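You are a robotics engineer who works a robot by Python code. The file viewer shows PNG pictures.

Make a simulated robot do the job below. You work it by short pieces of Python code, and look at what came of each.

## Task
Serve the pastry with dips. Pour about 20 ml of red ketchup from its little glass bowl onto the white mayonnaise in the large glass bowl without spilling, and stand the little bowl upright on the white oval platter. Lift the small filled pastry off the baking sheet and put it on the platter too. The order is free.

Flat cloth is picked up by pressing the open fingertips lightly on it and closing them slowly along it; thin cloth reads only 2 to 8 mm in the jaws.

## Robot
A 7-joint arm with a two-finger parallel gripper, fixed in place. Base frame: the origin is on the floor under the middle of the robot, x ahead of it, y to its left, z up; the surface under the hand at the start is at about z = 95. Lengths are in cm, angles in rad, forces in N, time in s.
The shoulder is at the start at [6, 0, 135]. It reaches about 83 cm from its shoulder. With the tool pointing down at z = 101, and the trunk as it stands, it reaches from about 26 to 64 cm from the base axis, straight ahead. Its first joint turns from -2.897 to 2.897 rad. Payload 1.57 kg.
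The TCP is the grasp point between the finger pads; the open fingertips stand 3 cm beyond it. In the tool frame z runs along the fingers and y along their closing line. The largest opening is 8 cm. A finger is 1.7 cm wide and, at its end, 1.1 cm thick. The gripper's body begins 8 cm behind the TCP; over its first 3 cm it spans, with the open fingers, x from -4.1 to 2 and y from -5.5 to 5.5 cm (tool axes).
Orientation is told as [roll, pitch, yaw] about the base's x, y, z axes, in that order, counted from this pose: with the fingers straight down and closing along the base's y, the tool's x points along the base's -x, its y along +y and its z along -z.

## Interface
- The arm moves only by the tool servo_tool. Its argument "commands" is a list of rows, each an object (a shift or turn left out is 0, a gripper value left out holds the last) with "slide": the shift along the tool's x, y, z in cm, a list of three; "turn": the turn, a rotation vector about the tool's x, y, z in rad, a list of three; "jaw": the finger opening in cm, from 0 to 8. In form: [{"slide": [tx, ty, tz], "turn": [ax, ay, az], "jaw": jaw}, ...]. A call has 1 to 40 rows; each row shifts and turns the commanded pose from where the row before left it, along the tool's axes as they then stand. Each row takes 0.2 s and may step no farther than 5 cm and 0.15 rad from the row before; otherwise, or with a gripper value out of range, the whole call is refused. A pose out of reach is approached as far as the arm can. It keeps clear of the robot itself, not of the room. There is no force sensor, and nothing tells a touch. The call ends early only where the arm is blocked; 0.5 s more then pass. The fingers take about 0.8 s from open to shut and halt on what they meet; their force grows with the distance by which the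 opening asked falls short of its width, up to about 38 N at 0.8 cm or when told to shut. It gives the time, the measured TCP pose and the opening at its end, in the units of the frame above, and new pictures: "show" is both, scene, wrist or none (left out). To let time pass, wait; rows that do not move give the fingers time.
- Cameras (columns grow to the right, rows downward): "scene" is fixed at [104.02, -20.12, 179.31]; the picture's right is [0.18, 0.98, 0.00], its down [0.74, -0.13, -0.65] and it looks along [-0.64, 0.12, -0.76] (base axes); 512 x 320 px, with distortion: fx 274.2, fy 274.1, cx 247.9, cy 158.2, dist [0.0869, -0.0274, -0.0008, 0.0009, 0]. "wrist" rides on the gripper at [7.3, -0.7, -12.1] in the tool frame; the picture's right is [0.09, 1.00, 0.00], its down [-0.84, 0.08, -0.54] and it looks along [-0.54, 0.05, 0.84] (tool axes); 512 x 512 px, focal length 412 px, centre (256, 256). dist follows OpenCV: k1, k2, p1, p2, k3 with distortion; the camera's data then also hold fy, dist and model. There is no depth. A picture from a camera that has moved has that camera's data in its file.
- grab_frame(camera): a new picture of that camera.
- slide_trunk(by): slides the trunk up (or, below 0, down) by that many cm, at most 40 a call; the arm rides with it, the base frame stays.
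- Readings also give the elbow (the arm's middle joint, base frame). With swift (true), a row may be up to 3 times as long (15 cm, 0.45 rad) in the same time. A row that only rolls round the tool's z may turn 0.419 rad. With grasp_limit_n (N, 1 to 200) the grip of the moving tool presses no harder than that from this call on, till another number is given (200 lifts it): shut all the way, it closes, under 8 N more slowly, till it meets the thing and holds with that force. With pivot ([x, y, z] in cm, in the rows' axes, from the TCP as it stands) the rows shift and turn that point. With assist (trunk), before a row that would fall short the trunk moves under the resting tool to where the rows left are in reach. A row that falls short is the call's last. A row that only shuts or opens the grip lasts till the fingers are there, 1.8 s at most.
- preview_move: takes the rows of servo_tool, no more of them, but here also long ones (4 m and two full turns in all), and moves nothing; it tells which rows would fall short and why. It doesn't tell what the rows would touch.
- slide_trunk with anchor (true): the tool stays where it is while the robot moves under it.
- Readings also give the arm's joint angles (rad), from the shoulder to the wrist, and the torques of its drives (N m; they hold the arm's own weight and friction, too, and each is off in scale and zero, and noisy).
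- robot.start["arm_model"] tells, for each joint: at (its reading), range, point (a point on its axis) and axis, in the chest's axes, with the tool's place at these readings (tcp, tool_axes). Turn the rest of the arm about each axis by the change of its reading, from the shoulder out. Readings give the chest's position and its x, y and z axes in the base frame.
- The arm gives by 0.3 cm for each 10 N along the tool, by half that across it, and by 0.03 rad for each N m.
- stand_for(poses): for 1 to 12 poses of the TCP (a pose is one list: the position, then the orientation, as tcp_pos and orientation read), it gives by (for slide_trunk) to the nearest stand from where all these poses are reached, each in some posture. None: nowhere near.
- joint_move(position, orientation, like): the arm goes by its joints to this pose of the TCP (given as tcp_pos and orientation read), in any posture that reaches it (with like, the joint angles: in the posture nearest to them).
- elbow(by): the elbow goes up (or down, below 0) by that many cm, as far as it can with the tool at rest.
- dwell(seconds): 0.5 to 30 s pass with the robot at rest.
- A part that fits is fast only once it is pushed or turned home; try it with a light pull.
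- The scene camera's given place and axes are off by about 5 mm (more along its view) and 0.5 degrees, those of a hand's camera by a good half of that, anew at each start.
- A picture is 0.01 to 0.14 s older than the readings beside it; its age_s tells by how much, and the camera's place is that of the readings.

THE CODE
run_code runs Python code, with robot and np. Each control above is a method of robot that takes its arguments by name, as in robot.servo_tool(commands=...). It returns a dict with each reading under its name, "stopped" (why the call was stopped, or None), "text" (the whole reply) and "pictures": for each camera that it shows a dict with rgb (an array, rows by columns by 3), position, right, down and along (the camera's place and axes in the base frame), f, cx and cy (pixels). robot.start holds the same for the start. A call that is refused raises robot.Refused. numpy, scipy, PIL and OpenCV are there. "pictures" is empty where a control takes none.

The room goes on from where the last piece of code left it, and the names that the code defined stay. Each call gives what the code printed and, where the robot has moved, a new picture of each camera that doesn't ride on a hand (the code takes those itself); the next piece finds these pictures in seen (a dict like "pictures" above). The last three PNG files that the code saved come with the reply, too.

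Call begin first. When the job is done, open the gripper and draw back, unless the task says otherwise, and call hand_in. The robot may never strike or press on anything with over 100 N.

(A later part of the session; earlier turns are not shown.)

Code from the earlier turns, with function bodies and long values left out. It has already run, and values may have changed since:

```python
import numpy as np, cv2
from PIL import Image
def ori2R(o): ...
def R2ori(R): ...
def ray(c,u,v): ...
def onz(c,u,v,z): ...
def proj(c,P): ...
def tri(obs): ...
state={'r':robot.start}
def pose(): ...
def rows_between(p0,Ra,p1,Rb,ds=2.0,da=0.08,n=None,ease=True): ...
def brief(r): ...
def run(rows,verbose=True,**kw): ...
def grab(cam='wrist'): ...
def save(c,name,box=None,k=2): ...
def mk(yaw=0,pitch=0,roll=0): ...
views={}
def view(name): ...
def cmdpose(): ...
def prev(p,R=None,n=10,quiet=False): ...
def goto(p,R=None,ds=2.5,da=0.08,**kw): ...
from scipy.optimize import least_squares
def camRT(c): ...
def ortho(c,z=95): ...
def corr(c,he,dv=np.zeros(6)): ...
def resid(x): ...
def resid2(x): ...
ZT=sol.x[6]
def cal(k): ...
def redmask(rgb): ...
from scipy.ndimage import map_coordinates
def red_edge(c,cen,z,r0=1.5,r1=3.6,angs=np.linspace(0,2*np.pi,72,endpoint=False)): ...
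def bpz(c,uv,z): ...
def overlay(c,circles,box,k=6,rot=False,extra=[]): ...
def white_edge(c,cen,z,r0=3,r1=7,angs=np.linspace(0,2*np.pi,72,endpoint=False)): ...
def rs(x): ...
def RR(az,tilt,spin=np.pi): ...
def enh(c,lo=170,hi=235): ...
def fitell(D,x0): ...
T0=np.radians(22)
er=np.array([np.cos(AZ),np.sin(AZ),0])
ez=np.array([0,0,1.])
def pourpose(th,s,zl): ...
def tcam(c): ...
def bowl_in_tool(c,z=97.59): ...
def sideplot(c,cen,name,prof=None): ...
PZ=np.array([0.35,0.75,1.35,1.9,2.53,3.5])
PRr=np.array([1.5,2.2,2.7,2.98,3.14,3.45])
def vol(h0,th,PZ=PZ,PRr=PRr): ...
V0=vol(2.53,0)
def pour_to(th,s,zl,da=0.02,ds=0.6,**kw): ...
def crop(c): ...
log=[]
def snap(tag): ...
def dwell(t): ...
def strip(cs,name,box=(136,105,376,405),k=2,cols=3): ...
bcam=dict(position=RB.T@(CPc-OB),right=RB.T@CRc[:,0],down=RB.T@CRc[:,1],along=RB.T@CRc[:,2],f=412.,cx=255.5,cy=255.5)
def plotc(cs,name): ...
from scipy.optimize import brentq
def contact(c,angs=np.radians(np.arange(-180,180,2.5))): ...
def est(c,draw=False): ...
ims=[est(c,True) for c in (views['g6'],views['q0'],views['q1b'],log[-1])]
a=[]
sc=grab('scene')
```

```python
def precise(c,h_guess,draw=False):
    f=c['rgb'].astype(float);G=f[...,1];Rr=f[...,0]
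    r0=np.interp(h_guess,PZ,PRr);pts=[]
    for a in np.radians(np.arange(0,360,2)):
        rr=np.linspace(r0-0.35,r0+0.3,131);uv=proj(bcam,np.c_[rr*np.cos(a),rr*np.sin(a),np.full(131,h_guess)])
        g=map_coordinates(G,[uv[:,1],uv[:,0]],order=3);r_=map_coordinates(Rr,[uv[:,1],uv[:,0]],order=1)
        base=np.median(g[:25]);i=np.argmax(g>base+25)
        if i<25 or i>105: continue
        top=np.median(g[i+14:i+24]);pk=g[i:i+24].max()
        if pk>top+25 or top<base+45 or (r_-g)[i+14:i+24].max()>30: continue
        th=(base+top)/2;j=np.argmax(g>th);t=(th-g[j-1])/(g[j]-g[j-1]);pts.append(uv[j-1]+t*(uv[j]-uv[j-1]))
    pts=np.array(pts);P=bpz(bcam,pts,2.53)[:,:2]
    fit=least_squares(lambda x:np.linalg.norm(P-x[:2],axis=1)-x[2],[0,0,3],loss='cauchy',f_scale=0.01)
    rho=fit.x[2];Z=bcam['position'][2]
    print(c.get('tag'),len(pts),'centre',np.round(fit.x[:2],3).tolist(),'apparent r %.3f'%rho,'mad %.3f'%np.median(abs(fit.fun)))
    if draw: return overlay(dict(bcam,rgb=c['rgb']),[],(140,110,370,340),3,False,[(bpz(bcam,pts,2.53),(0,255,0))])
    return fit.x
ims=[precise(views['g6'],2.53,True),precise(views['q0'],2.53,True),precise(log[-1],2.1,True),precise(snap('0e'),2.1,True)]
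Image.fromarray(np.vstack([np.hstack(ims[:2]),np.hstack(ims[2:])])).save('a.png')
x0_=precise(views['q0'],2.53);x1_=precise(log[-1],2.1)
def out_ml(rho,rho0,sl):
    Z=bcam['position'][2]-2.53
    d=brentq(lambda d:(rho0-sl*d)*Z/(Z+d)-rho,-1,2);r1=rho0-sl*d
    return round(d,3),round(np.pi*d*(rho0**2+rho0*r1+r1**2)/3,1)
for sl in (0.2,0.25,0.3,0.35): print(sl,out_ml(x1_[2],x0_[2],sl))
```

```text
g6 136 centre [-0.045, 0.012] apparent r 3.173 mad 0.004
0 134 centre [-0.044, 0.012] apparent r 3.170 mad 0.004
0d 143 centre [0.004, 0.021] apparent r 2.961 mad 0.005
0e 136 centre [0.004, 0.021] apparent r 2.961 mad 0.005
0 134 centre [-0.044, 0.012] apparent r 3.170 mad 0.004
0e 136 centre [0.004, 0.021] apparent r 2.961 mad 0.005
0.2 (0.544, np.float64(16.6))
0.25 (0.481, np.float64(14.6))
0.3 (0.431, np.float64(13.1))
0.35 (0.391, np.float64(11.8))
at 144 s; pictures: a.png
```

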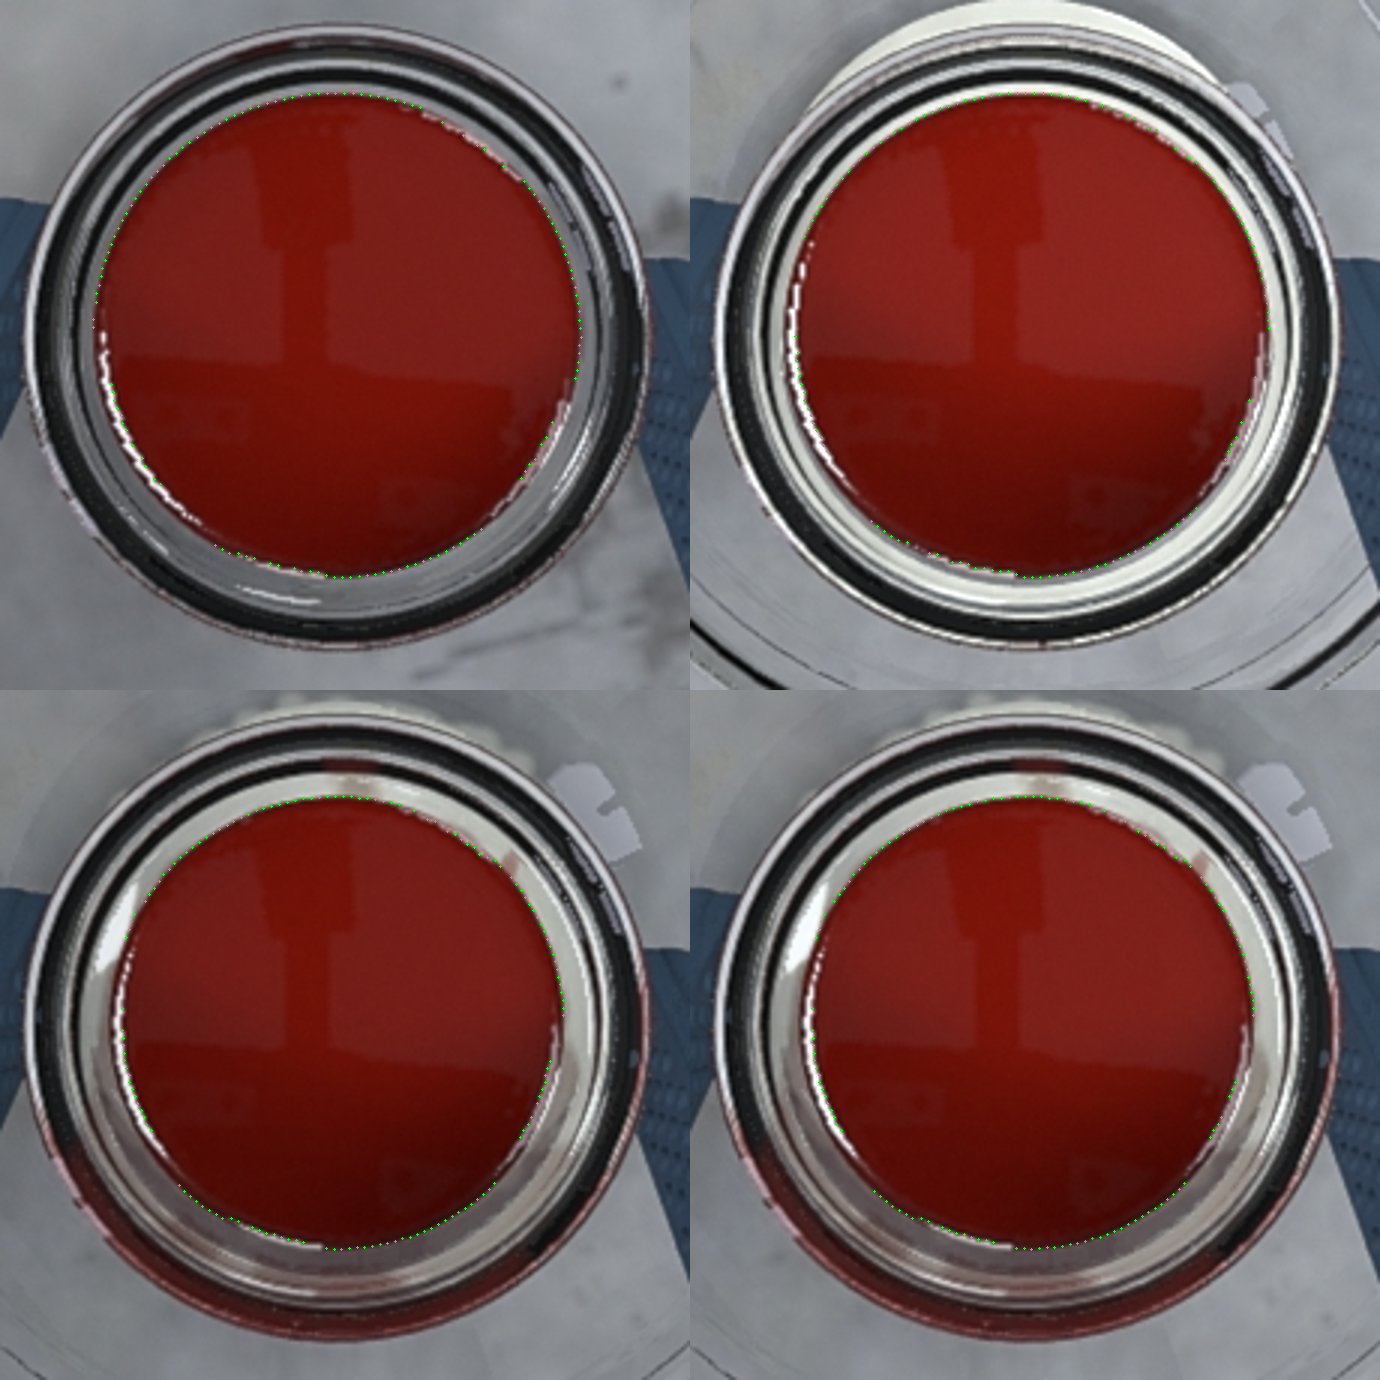

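```python
pour_to(22,-2,104.3,da=0.04)
pour_to(44,-1.0,104,da=0.03)
a=[]
for i in range(7):
    a.append(snap('44 t%.1f'%state['r']['time']));dwell(1.0)
a.append(snap('44 t%.1f'%state['r']['time']));sc=grab('scene')
pour_to(18,-2,104.5,da=0.06)
pour_to(0,-4,105.5,da=0.04)
dwell(5);a.append(snap('0f'))
strip(a,'a.png');save(sc,'s.png',(170,200,270,290),8)
est(a[-1]);x2_=precise(a[-1],1.9)
for sl in (0.25,0.3,0.35): print(sl,out_ml(x2_[2],x0_[2],sl))
k_=(x2_[0]-x0_[0])/(bcam['position'][0]-x0_[0]);print('parallax d',16.09*k_/(1-k_))
```

```text
t 147.3 tcp [71.17, -23.43, 105.82] ori [-0.006, 0.761, 2.792] open 7.61 stop None
   q [-0.148, 1.501, 1.923, 1.031, -1.07, -0.642, 2.22] elbow [35.99, 1.65, 131.69] chest 134.77
t 151.2 tcp [71.4, -23.7, 106.4] ori [-0.006, 1.146, 2.786] open 7.61 stop None
   q [-0.298, 1.307, 1.831, 1.241, -0.103, -0.621, 1.604] elbow [34.55, 5.75, 125.8] chest 134.39
t 163.4 tcp [71.21, -23.57, 105.97] ori [-0.002, 0.693, 2.79] open 7.61 stop None
   q [-0.099, 1.524, 1.946, 0.941, -1.269, -0.663, 2.372] elbow [35.99, 0.38, 132.33] chest 134.96
t 166.3 tcp [69.55, -23.06, 105.95] ori [-0.001, 0.381, 2.794] open 7.61 stop None
   q [0.129, 1.478, 1.766, 0.443, -1.609, -1.033, 2.883] elbow [35.2, -6.8, 131.45] chest 134.96
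0f n 125 h0 1.83 slope 8.1 mad 0.05 V 28.0
0f 90 centre [-0.121, 0.025] apparent r 2.869 mad 0.010
0.25 (0.704, np.float64(21.0))
0.3 (0.63, np.float64(18.7))
0.35 (0.57, np.float64(16.9))
parallax d -0.661919280746122
at 171 s; pictures: scene, a.png, s.png
```

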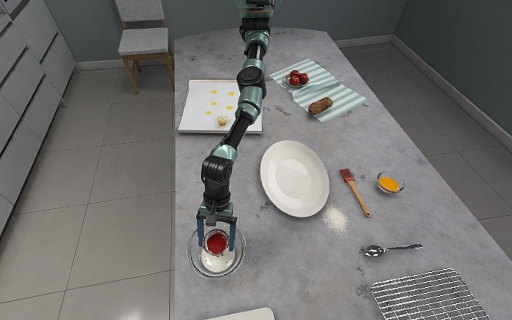

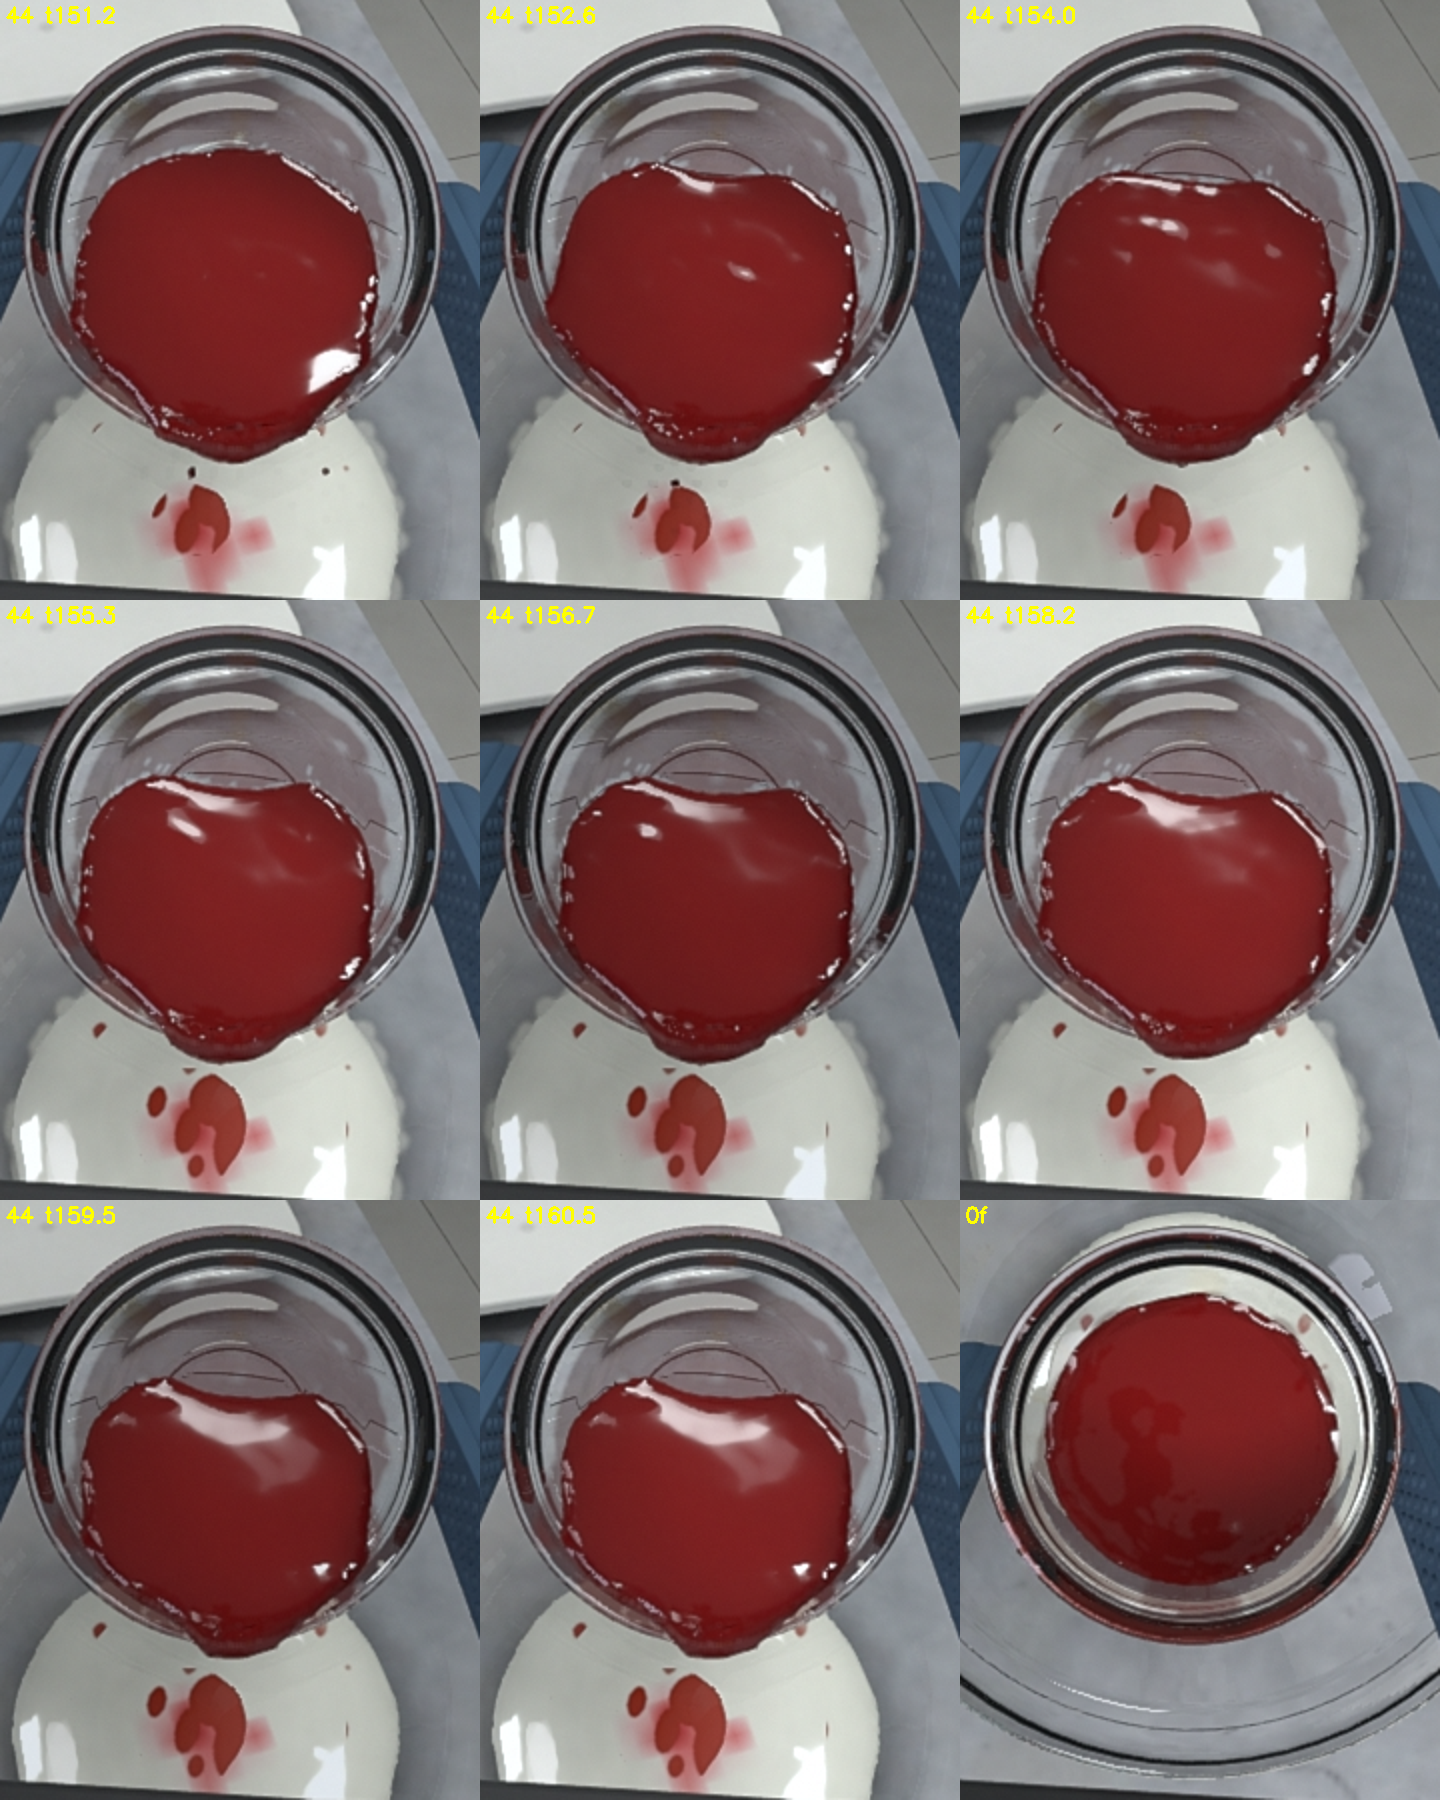

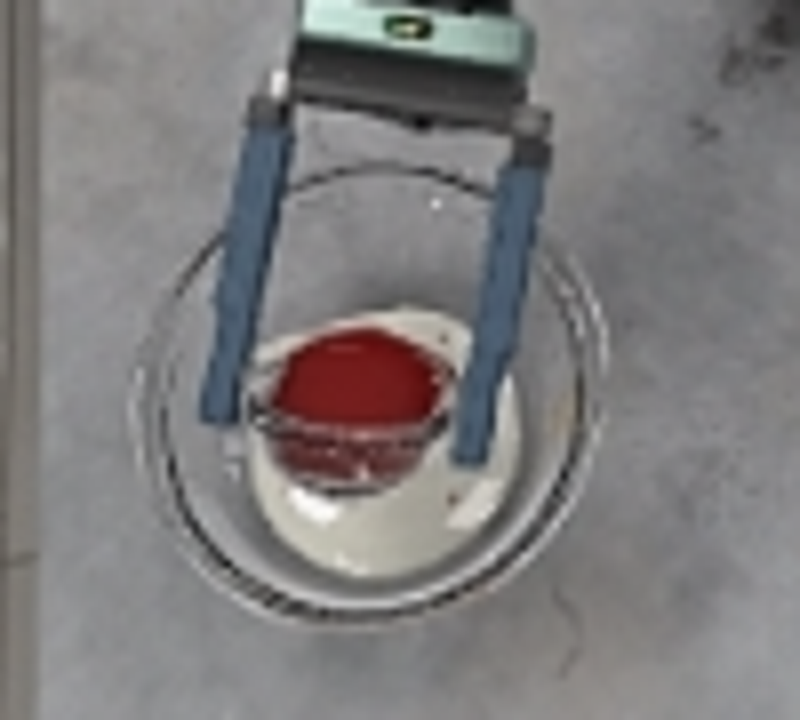

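```python
dwell(6);c=snap('0g')
def report(c):
    est(c);x=precise(c,1.9)
    print([(sl,out_ml(x[2],x0_[2],sl)) for sl in (0.25,0.3,0.35)])
    k_=(x[0]-x0_[0])/(bcam['position'][0]-x0_[0]);print('parallax d',16.09*k_/(1-k_));return x
report(c);save(c,'a.png',(106,80,406,380),3)
```

```text
0g n 136 h0 1.83 slope 8.1 mad 0.05 V 28.1
0g 88 centre [-0.121, 0.025] apparent r 2.869 mad 0.009
[(0.25, (0.703, np.float64(21.0))), (0.3, (0.63, np.float64(18.7))), (0.35, (0.57, np.float64(16.9)))]
parallax d -0.6596736726744485
at 177 s; pictures: scene, a.png
```

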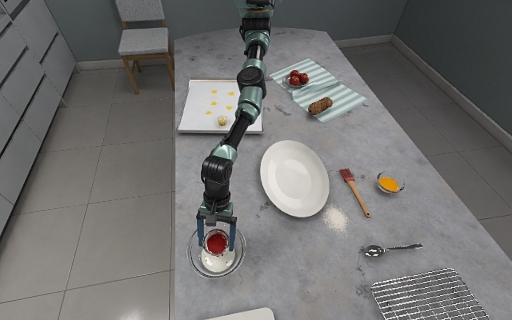

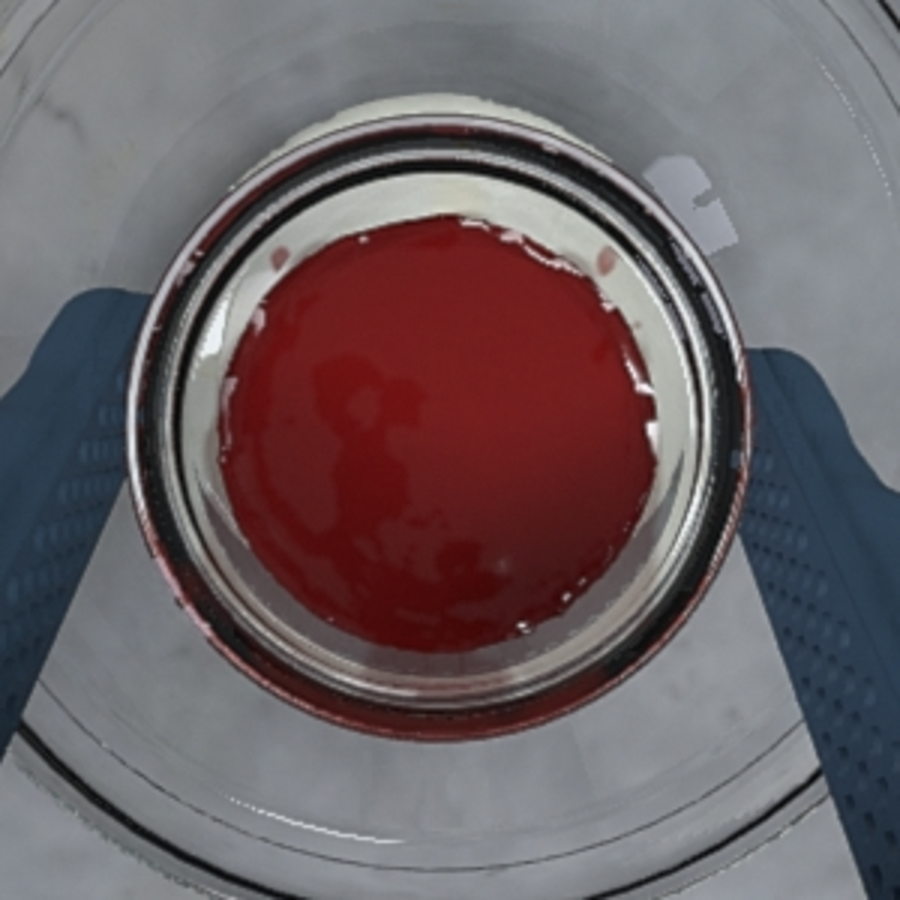

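```python
pour_to(-7,-6.5,106.5,da=0.04);dwell(1.5);a=[snap('-7')]
pour_to(0,-4.5,106,da=0.03);dwell(5);a.append(snap('0h'))
report(a[-1]);strip(a,'a.png',k=3,cols=2)
```

```text
t 179.3 tcp [67.44, -22.22, 106.65] ori [-0.003, 0.26, 2.794] open 7.61 stop None
   q [0.127, 1.497, 1.744, 0.443, -1.632, -1.176, 2.904] elbow [35.22, -6.9, 132.42] chest 134.96
t 182.8 tcp [69.39, -22.77, 106.45] ori [-0.007, 0.38, 2.793] open 7.61 stop None
   q [0.082, 1.489, 1.756, 0.538, -1.566, -1.042, 2.831] elbow [35.42, -5.13, 131.81] chest 134.96
0h n 123 h0 1.79 slope 2.0 mad 0.06 V 26.7
0h 136 centre [0.034, 0.035] apparent r 2.849 mad 0.019
[(0.25, (0.752, np.float64(22.4))), (0.3, (0.673, np.float64(19.9))), (0.35, (0.609, np.float64(18.0)))]
parallax d 0.722232771850972
at 188 s; pictures: scene, a.png
```

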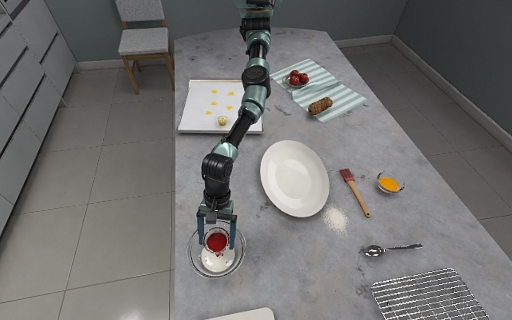

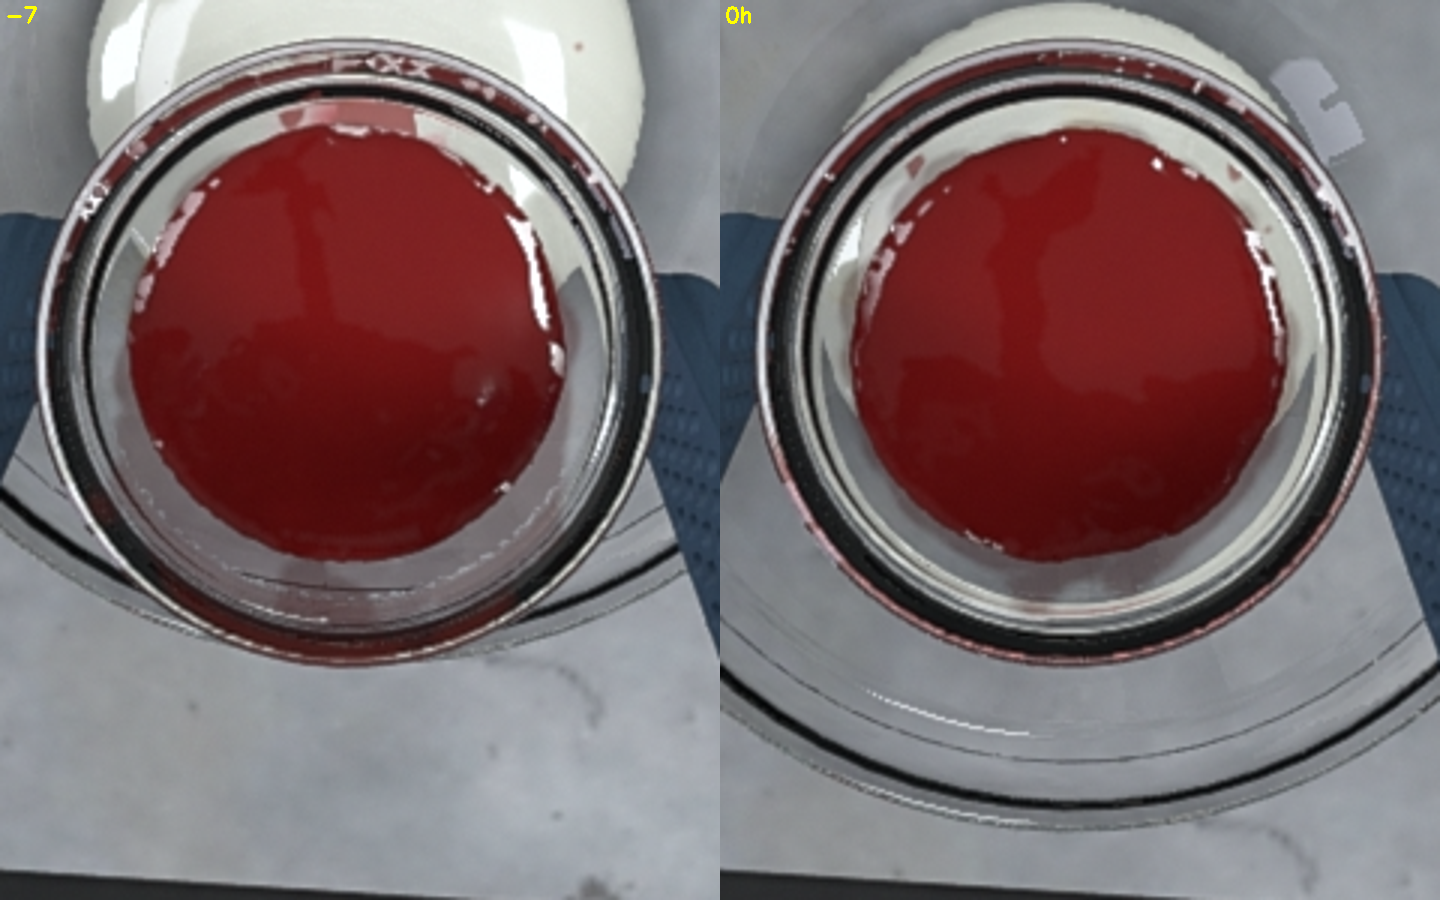

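```python
dwell(5);c=snap('0i');report(c)
p,R=cmdpose()
goto(p-1.0*er+[0,0,109.5-p[2]],R,ds=0.8)
AZ2=np.radians(-5);RP=RR(AZ2,T0)
BP=np.array([49.3,7.25,0]);PP=BP+[0,0,95.89+(98.2-ZT)]-RP@np.array([-0.03,0,1.1]);print(PP)
goto([58,-12,109.5],RR(np.radians(-14),T0),ds=1.3); m=view('after1'); 
goto([PP[0],PP[1],106],RP,ds=1.3);dwell(2)
c=snap('over platter');report(c);save(c,'a.png');save(m,'b.png');save(grab('scene'),'s.png',(170,130,350,290),6)
```

```text
0i n 124 h0 1.79 slope 2.0 mad 0.06 V 26.7
0i 137 centre [0.034, 0.035] apparent r 2.850 mad 0.018
[(0.25, (0.75, np.float64(22.3))), (0.3, (0.671, np.float64(19.9))), (0.35, (0.608, np.float64(17.9)))]
parallax d 0.7259612510722581
t 194.3 tcp [68.39, -22.5, 109.22] ori [-0.007, 0.38, 2.793] open 7.61 stop None
   q [-0.014, 1.569, 1.803, 0.744, -1.581, -1.063, 2.721] elbow [35.96, -2.69, 133.95] chest 135.02
[ 48.92   7.28 100.06]
t 198.0 tcp [58.07, -11.78, 109.19] ori [-0.002, 0.383, 2.897] open 7.61 stop None
   q [-0.559, 1.728, 1.887, 1.642, -1.389, -0.997, 2.208] elbow [32.98, 13.37, 139.34] chest 135.61
t 203.2 tcp [48.97, 7.57, 105.85] ori [-0.002, 0.385, 3.05] open 7.61 stop None
   q [-1.152, 1.784, 2.005, 2.037, -1.22, -0.834, 2.19] elbow [20.68, 25.88, 140.4] chest 135.43
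over platter n 91 h0 1.75 slope 2.3 mad 0.05 V 25.7
over platter 146 centre [0.037, 0.03] apparent r 2.848 mad 0.017
[(0.25, (0.754, np.float64(22.4))), (0.3, (0.675, np.float64(20.0))), (0.35, (0.611, np.float64(18.0)))]
parallax d 0.7567583547280943
at 205 s; pictures: scene, a.png, b.png, s.png
```

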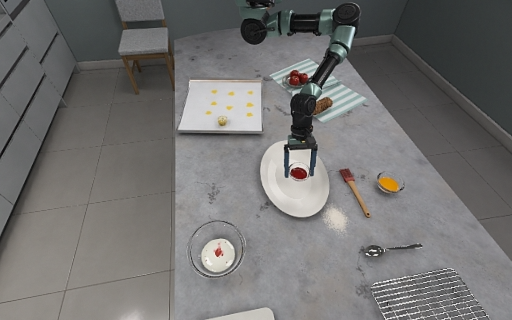

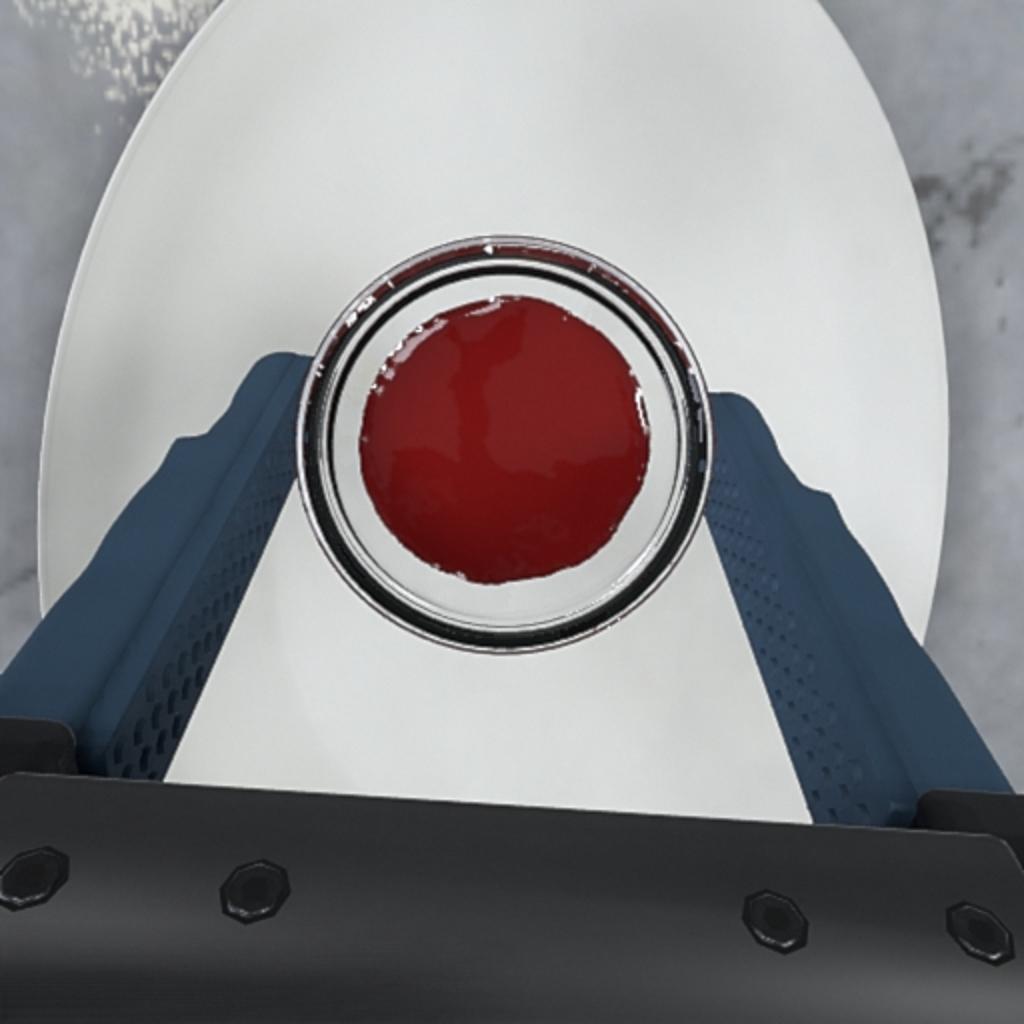

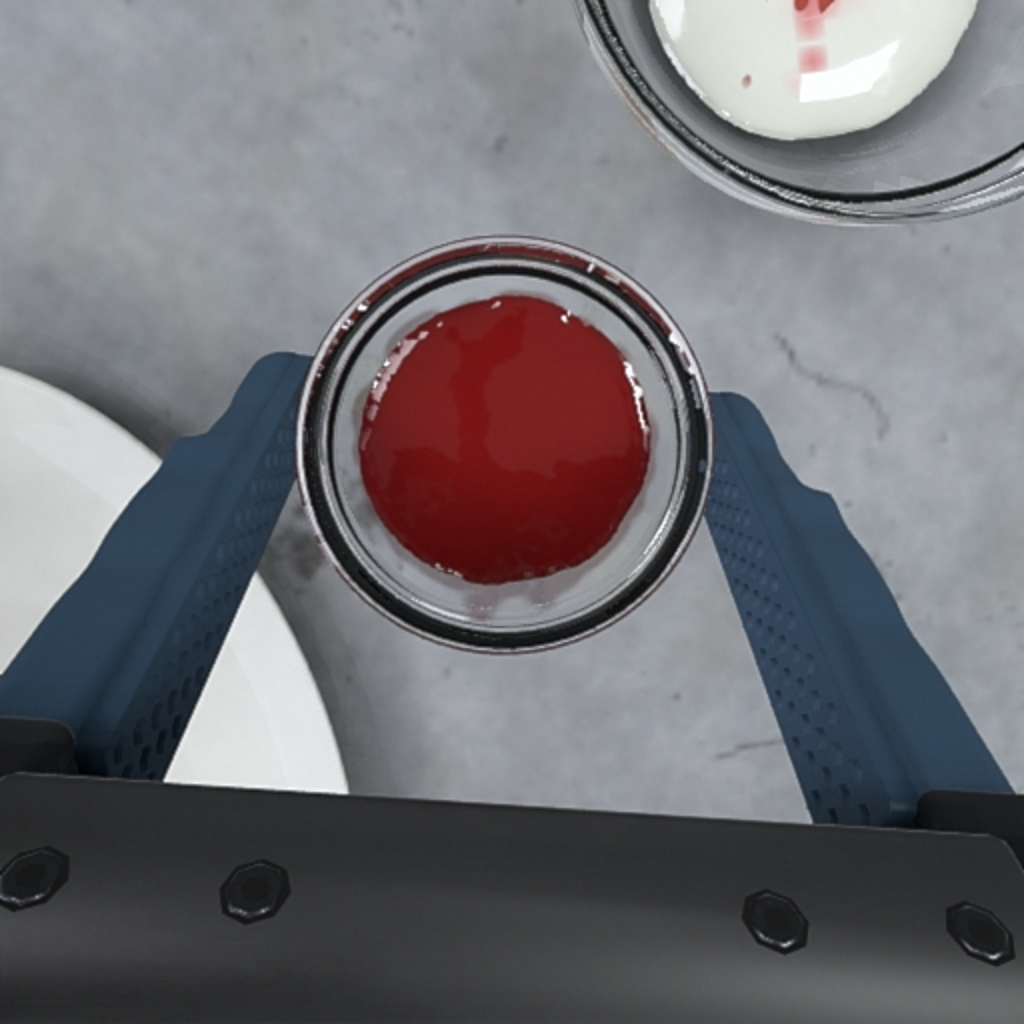

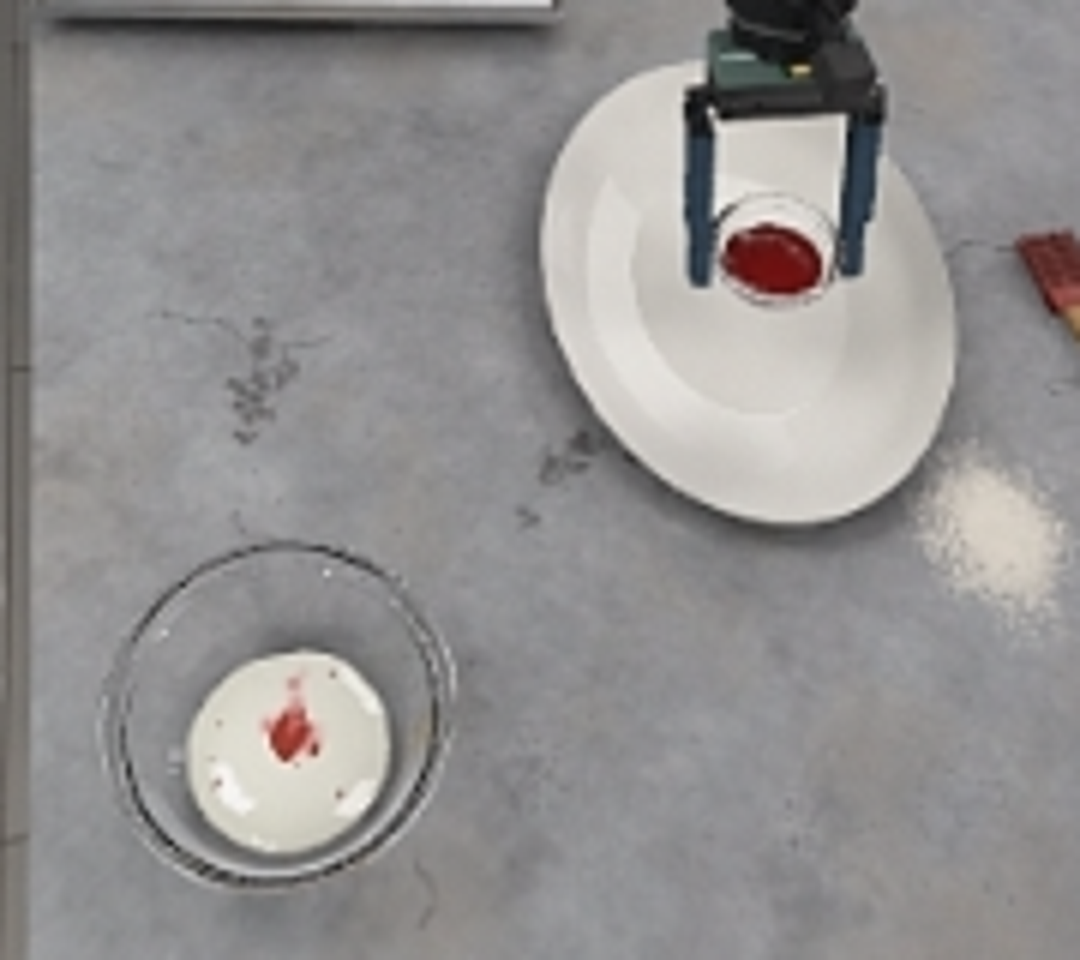

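```python
goto(PP+[0,-0.2,1.0],RP,ds=0.9)
a=[snap('+1')]
for dz in (0.5,0.25,0.05):
    goto(PP+[0,-0.2,dz],RP,ds=0.15);print(state['r']['joint torques']);a.append(snap('%.2f'%dz))
strip(a,'a.png',cols=2,k=2)
for c in a: precise(c,1.9)
```

```text
t 207.4 tcp [48.96, 7.2, 100.85] ori [-0.002, 0.385, 3.05] open 7.61 stop None
   q [-1.119, 1.67, 2.091, 1.981, -1.072, -0.813, 2.136] elbow [21.38, 25.7, 136.9] chest 135.43
t 208.9 tcp [48.94, 7.32, 100.34] ori [-0.002, 0.385, 3.05] open 7.61 stop None
   q [-1.115, 1.658, 2.1, 1.974, -1.058, -0.81, 2.131] elbow [21.63, 25.57, 136.42] chest 135.43
[-0.35, 8.82, -6.29, -0.24, 0.34, 0.21, -0.13]
t 209.6 tcp [49.0, 7.19, 100.14] ori [-0.002, 0.385, 3.05] open 7.61 stop None
   q [-1.112, 1.649, 2.105, 1.969, -1.051, -0.808, 2.131] elbow [21.51, 25.72, 136.13] chest 135.43
[-0.28, 8.85, -6.46, 0.15, 0.35, 0.16, -0.17]
t 210.4 tcp [48.92, 7.37, 100.05] ori [-0.002, 0.385, 3.05] open 7.61 stop None
   q [-1.114, 1.648, 2.107, 1.967, -1.045, -0.806, 2.131] elbow [21.78, 25.85, 136.39] chest 135.43
[-0.1, 8.86, -6.82, 0.18, 0.2, 0.1, -0.16]
+1 137 centre [0.04, 0.032] apparent r 2.850 mad 0.015
0.50 136 centre [0.04, 0.032] apparent r 2.849 mad 0.015
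0.25 135 centre [0.04, 0.032] apparent r 2.849 mad 0.015
0.05 135 centre [0.04, 0.031] apparent r 2.849 mad 0.016
at 210 s; pictures: scene, a.png
```

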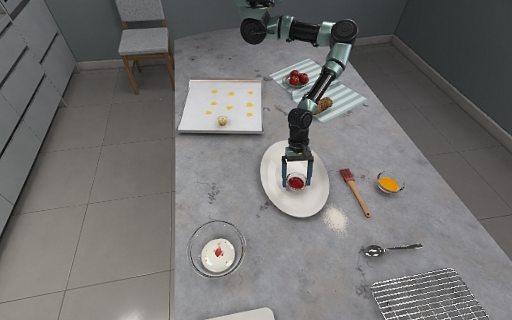

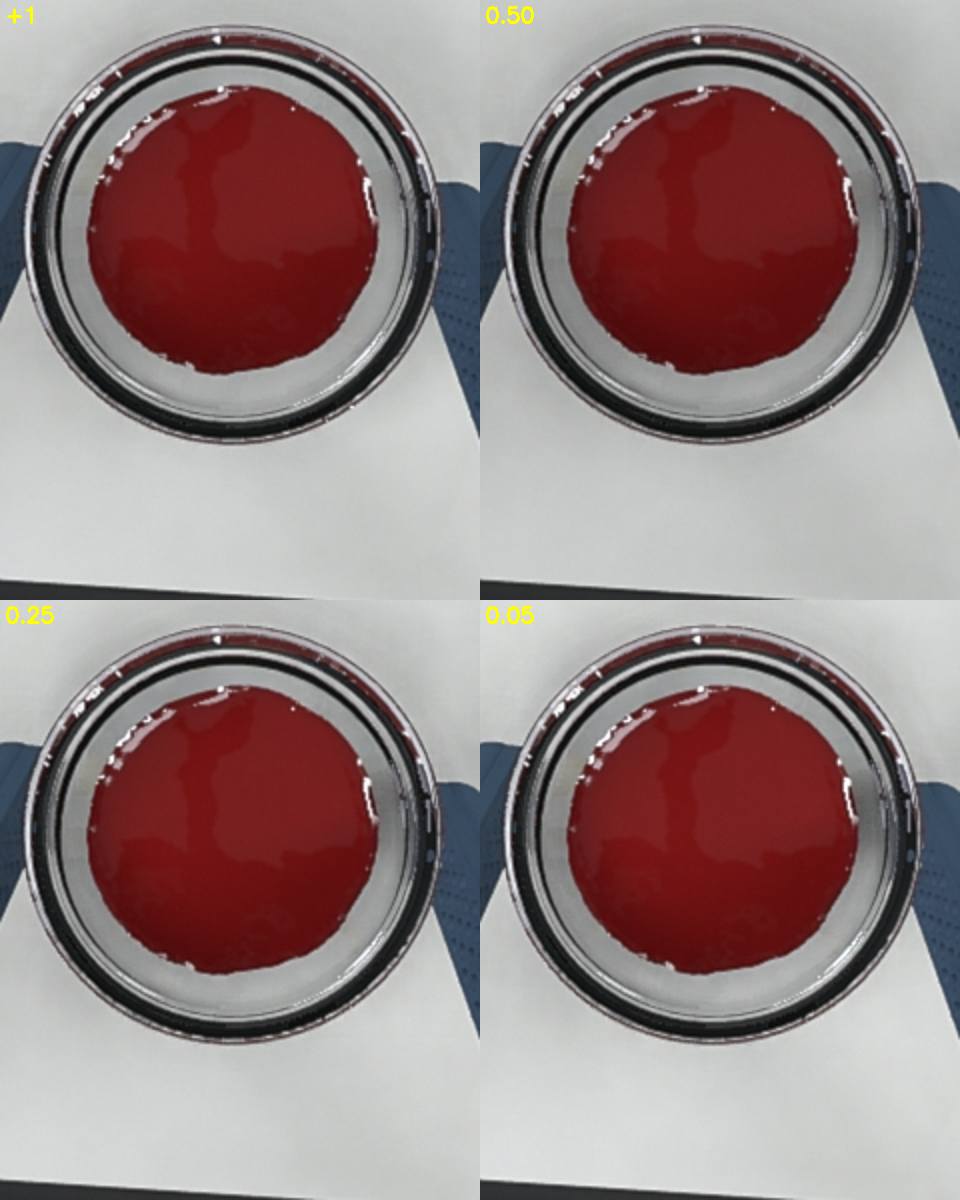

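```python
for dz in (-0.1,-0.25,-0.4,-0.55):
    goto(PP+[0,-0.2,dz],RP,ds=0.2);tq=state['r']['joint torques'];print(dz,tq);c=snap('%.2f'%dz);precise(c,1.9)
    if tq[1]<7.9: break
save(c,'a.png')
```

```text
t 210.7 tcp [48.95, 7.36, 100.0] ori [-0.002, 0.385, 3.05] open 7.61 stop None
   q [-1.114, 1.646, 2.108, 1.965, -1.044, -0.806, 2.129] elbow [21.54, 25.79, 136.08] chest 135.44
-0.1 [-0.67, 8.64, -5.97, 0.36, 0.22, 0.13, -0.17]
-0.10 136 centre [0.04, 0.031] apparent r 2.849 mad 0.015
t 210.9 tcp [48.99, 7.25, 99.86] ori [-0.002, 0.387, 3.05] open 7.61 stop None
   q [-1.114, 1.644, 2.108, 1.965, -1.04, -0.805, 2.128] elbow [21.54, 25.79, 136.08] chest 135.44
-0.25 [-0.46, 7.33, -4.95, 0.12, 0.13, 0.19, -0.17]
-0.25 137 centre [0.04, 0.031] apparent r 2.849 mad 0.016
at 211 s; pictures: scene, a.png
```

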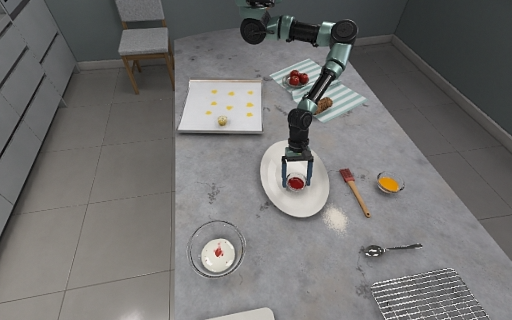

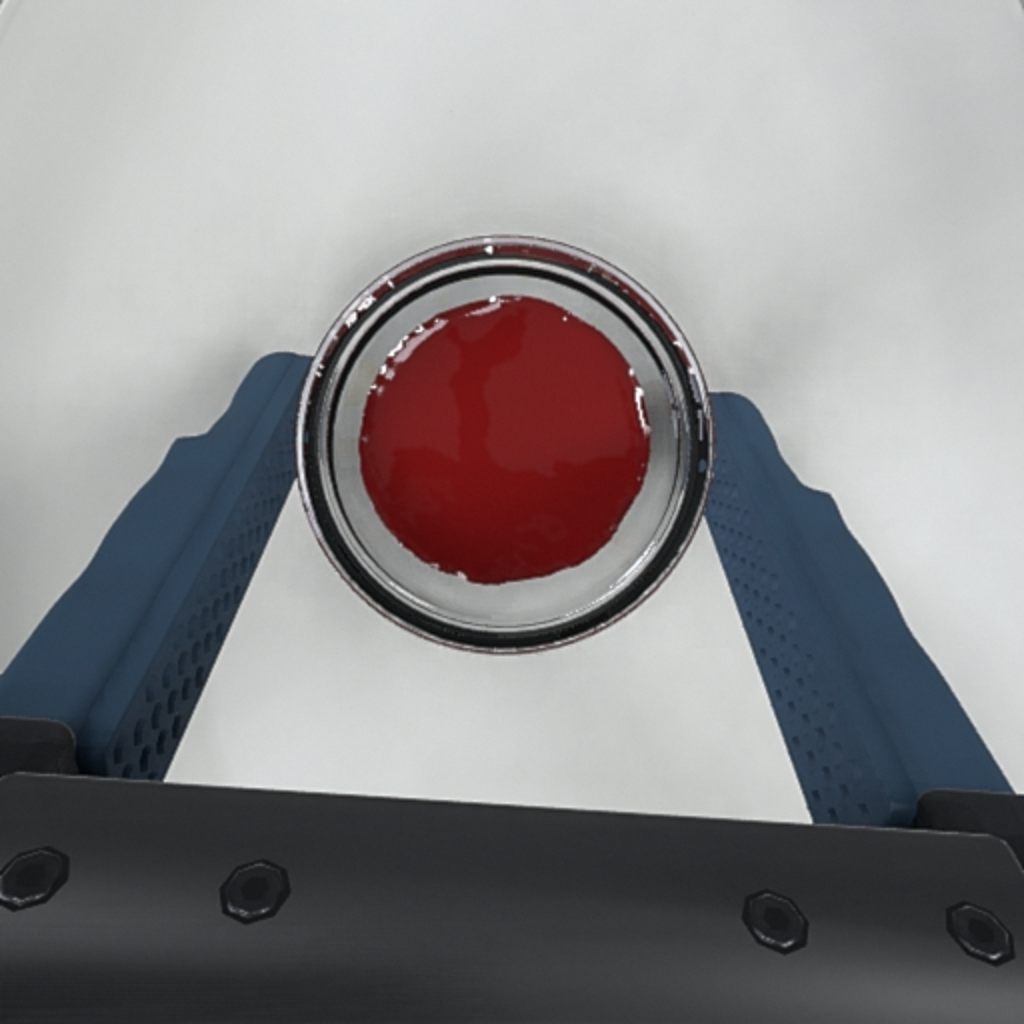

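```python
run([{'jaw':8}]);run([{}]*2);a=[snap('open')]
er2=np.array([np.cos(AZ2),np.sin(AZ2),0])
p,R=cmdpose()
goto(p-3.2*er2+0.4*ez,R,ds=0.5);a.append(snap('back'))
goto(p-3.5*er2+9*ez,R,ds=1.5);a.append(view('d1'))
strip(a,'a.png',box=(100,0,412,400),k=2)
```

```text
t 211.6 tcp [48.93, 7.22, 99.74] ori [-0.003, 0.381, 3.052] open 8.0 stop None
   q [-1.108, 1.642, 2.11, 1.958, -1.049, -0.806, 2.135] elbow [21.73, 25.73, 136.28] chest 135.43
t 212.0 tcp [48.93, 7.21, 99.75] ori [-0.003, 0.381, 3.052] open 8.0 stop None
   q [-1.108, 1.642, 2.11, 1.958, -1.049, -0.806, 2.135] elbow [21.73, 25.73, 136.28] chest 135.43
t 214.4 tcp [45.76, 7.68, 99.94] ori [-0.005, 0.381, 3.052] open 8.0 stop None
   q [-1.19, 1.66, 2.128, 2.079, -0.976, -0.822, 2.079] elbow [19.46, 26.88, 136.32] chest 135.43
t 216.6 tcp [45.41, 7.54, 108.57] ori [-0.005, 0.381, 3.052] open 8.0 stop None
   q [-1.253, 1.864, 1.958, 2.194, -1.237, -0.85, 2.15] elbow [17.47, 26.71, 143.32] chest 135.73
at 217 s; pictures: scene, a.png
```

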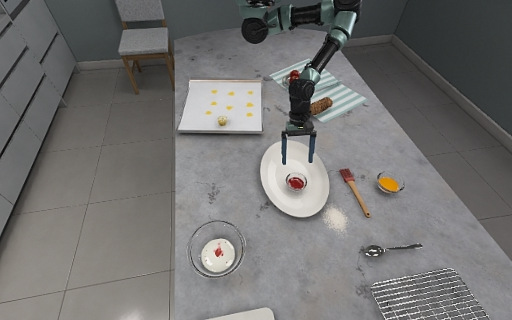

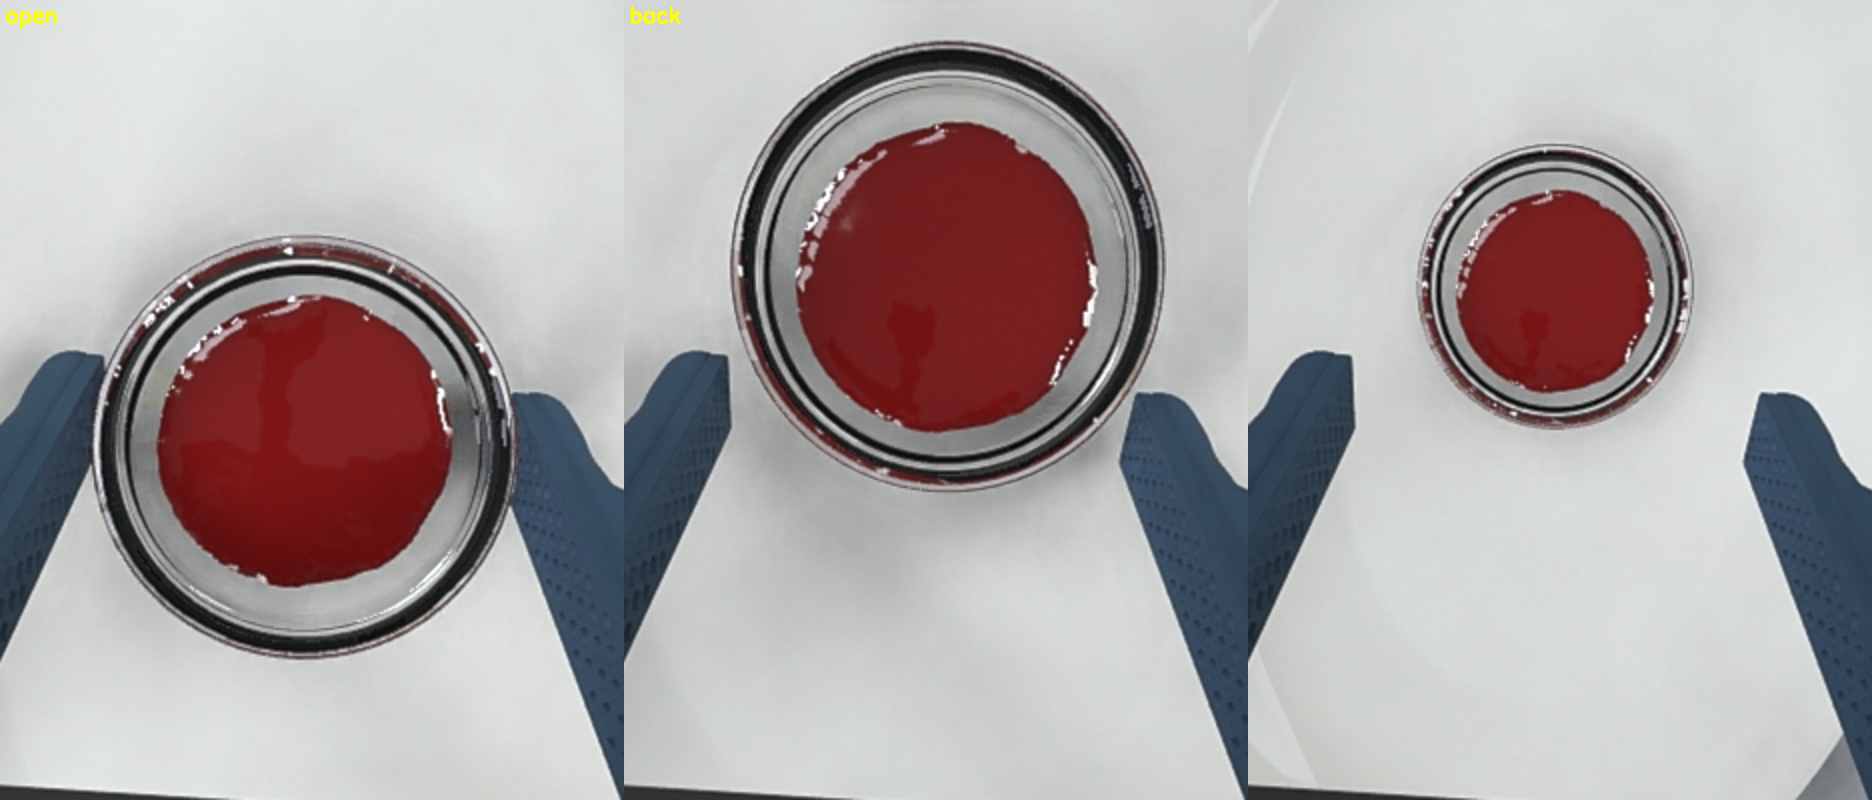

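```python
goto([47,7.3,114],RR(0,0.1));view('d2')
goto([48,7.3,114],mk(-np.pi/2,0),da=0.12);view('d3')
goto([49,7.5,112],mk(0,0),da=0.12);view('d4')
goto([41.5,7.5,111],mk(0,-0.8));view('d5')
goto([41.5,7.5,105.7],mk(0,-0.8),ds=1.5);c=view('d6');print(c['position'])
Image.fromarray(c['rgb']).crop((160,60,340,210)).rotate(180).resize((1080,900),Image.BICUBIC).save('a.png')
```

```text
t 218.2 tcp [47.07, 7.28, 113.71] ori [-0.001, 0.101, 3.14] open 8.0 stop None
   q [-1.108, 1.897, 1.799, 1.915, -1.74, -1.182, 2.389] elbow [21.46, 24.4, 144.49] chest 135.84
t 222.4 tcp [48.06, 7.53, 113.72] ori [0.0, 0.004, -1.57] open 8.0 stop None
   q [-1.03, 1.874, 1.801, 1.775, -1.826, -1.297, 0.895] elbow [23.42, 23.0, 143.57] chest 135.45
t 226.5 tcp [49.1, 7.65, 111.92] ori [0.003, 0.003, -0.003] open 8.0 stop None
   q [-0.972, 1.895, 1.902, 1.716, -1.866, -1.216, -0.632] elbow [24.33, 22.21, 143.93] chest 135.49
t 229.8 tcp [41.74, 7.89, 110.72] ori [-0.001, -0.801, 0.002] open 8.0 stop None
   q [-1.614, 1.642, 1.988, 2.573, -0.429, -0.962, -1.367] elbow [7.55, 29.96, 135.44] chest 134.71
t 231.3 tcp [41.62, 7.72, 105.42] ori [0.002, -0.799, 0.002] open 8.0 stop None
   q [-1.602, 1.499, 2.159, 2.487, -0.223, -0.956, -1.363] elbow [7.42, 29.66, 130.99] chest 134.79
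[ 27.81   6.96 108.8 ]
at 231 s; pictures: scene, a.png
```

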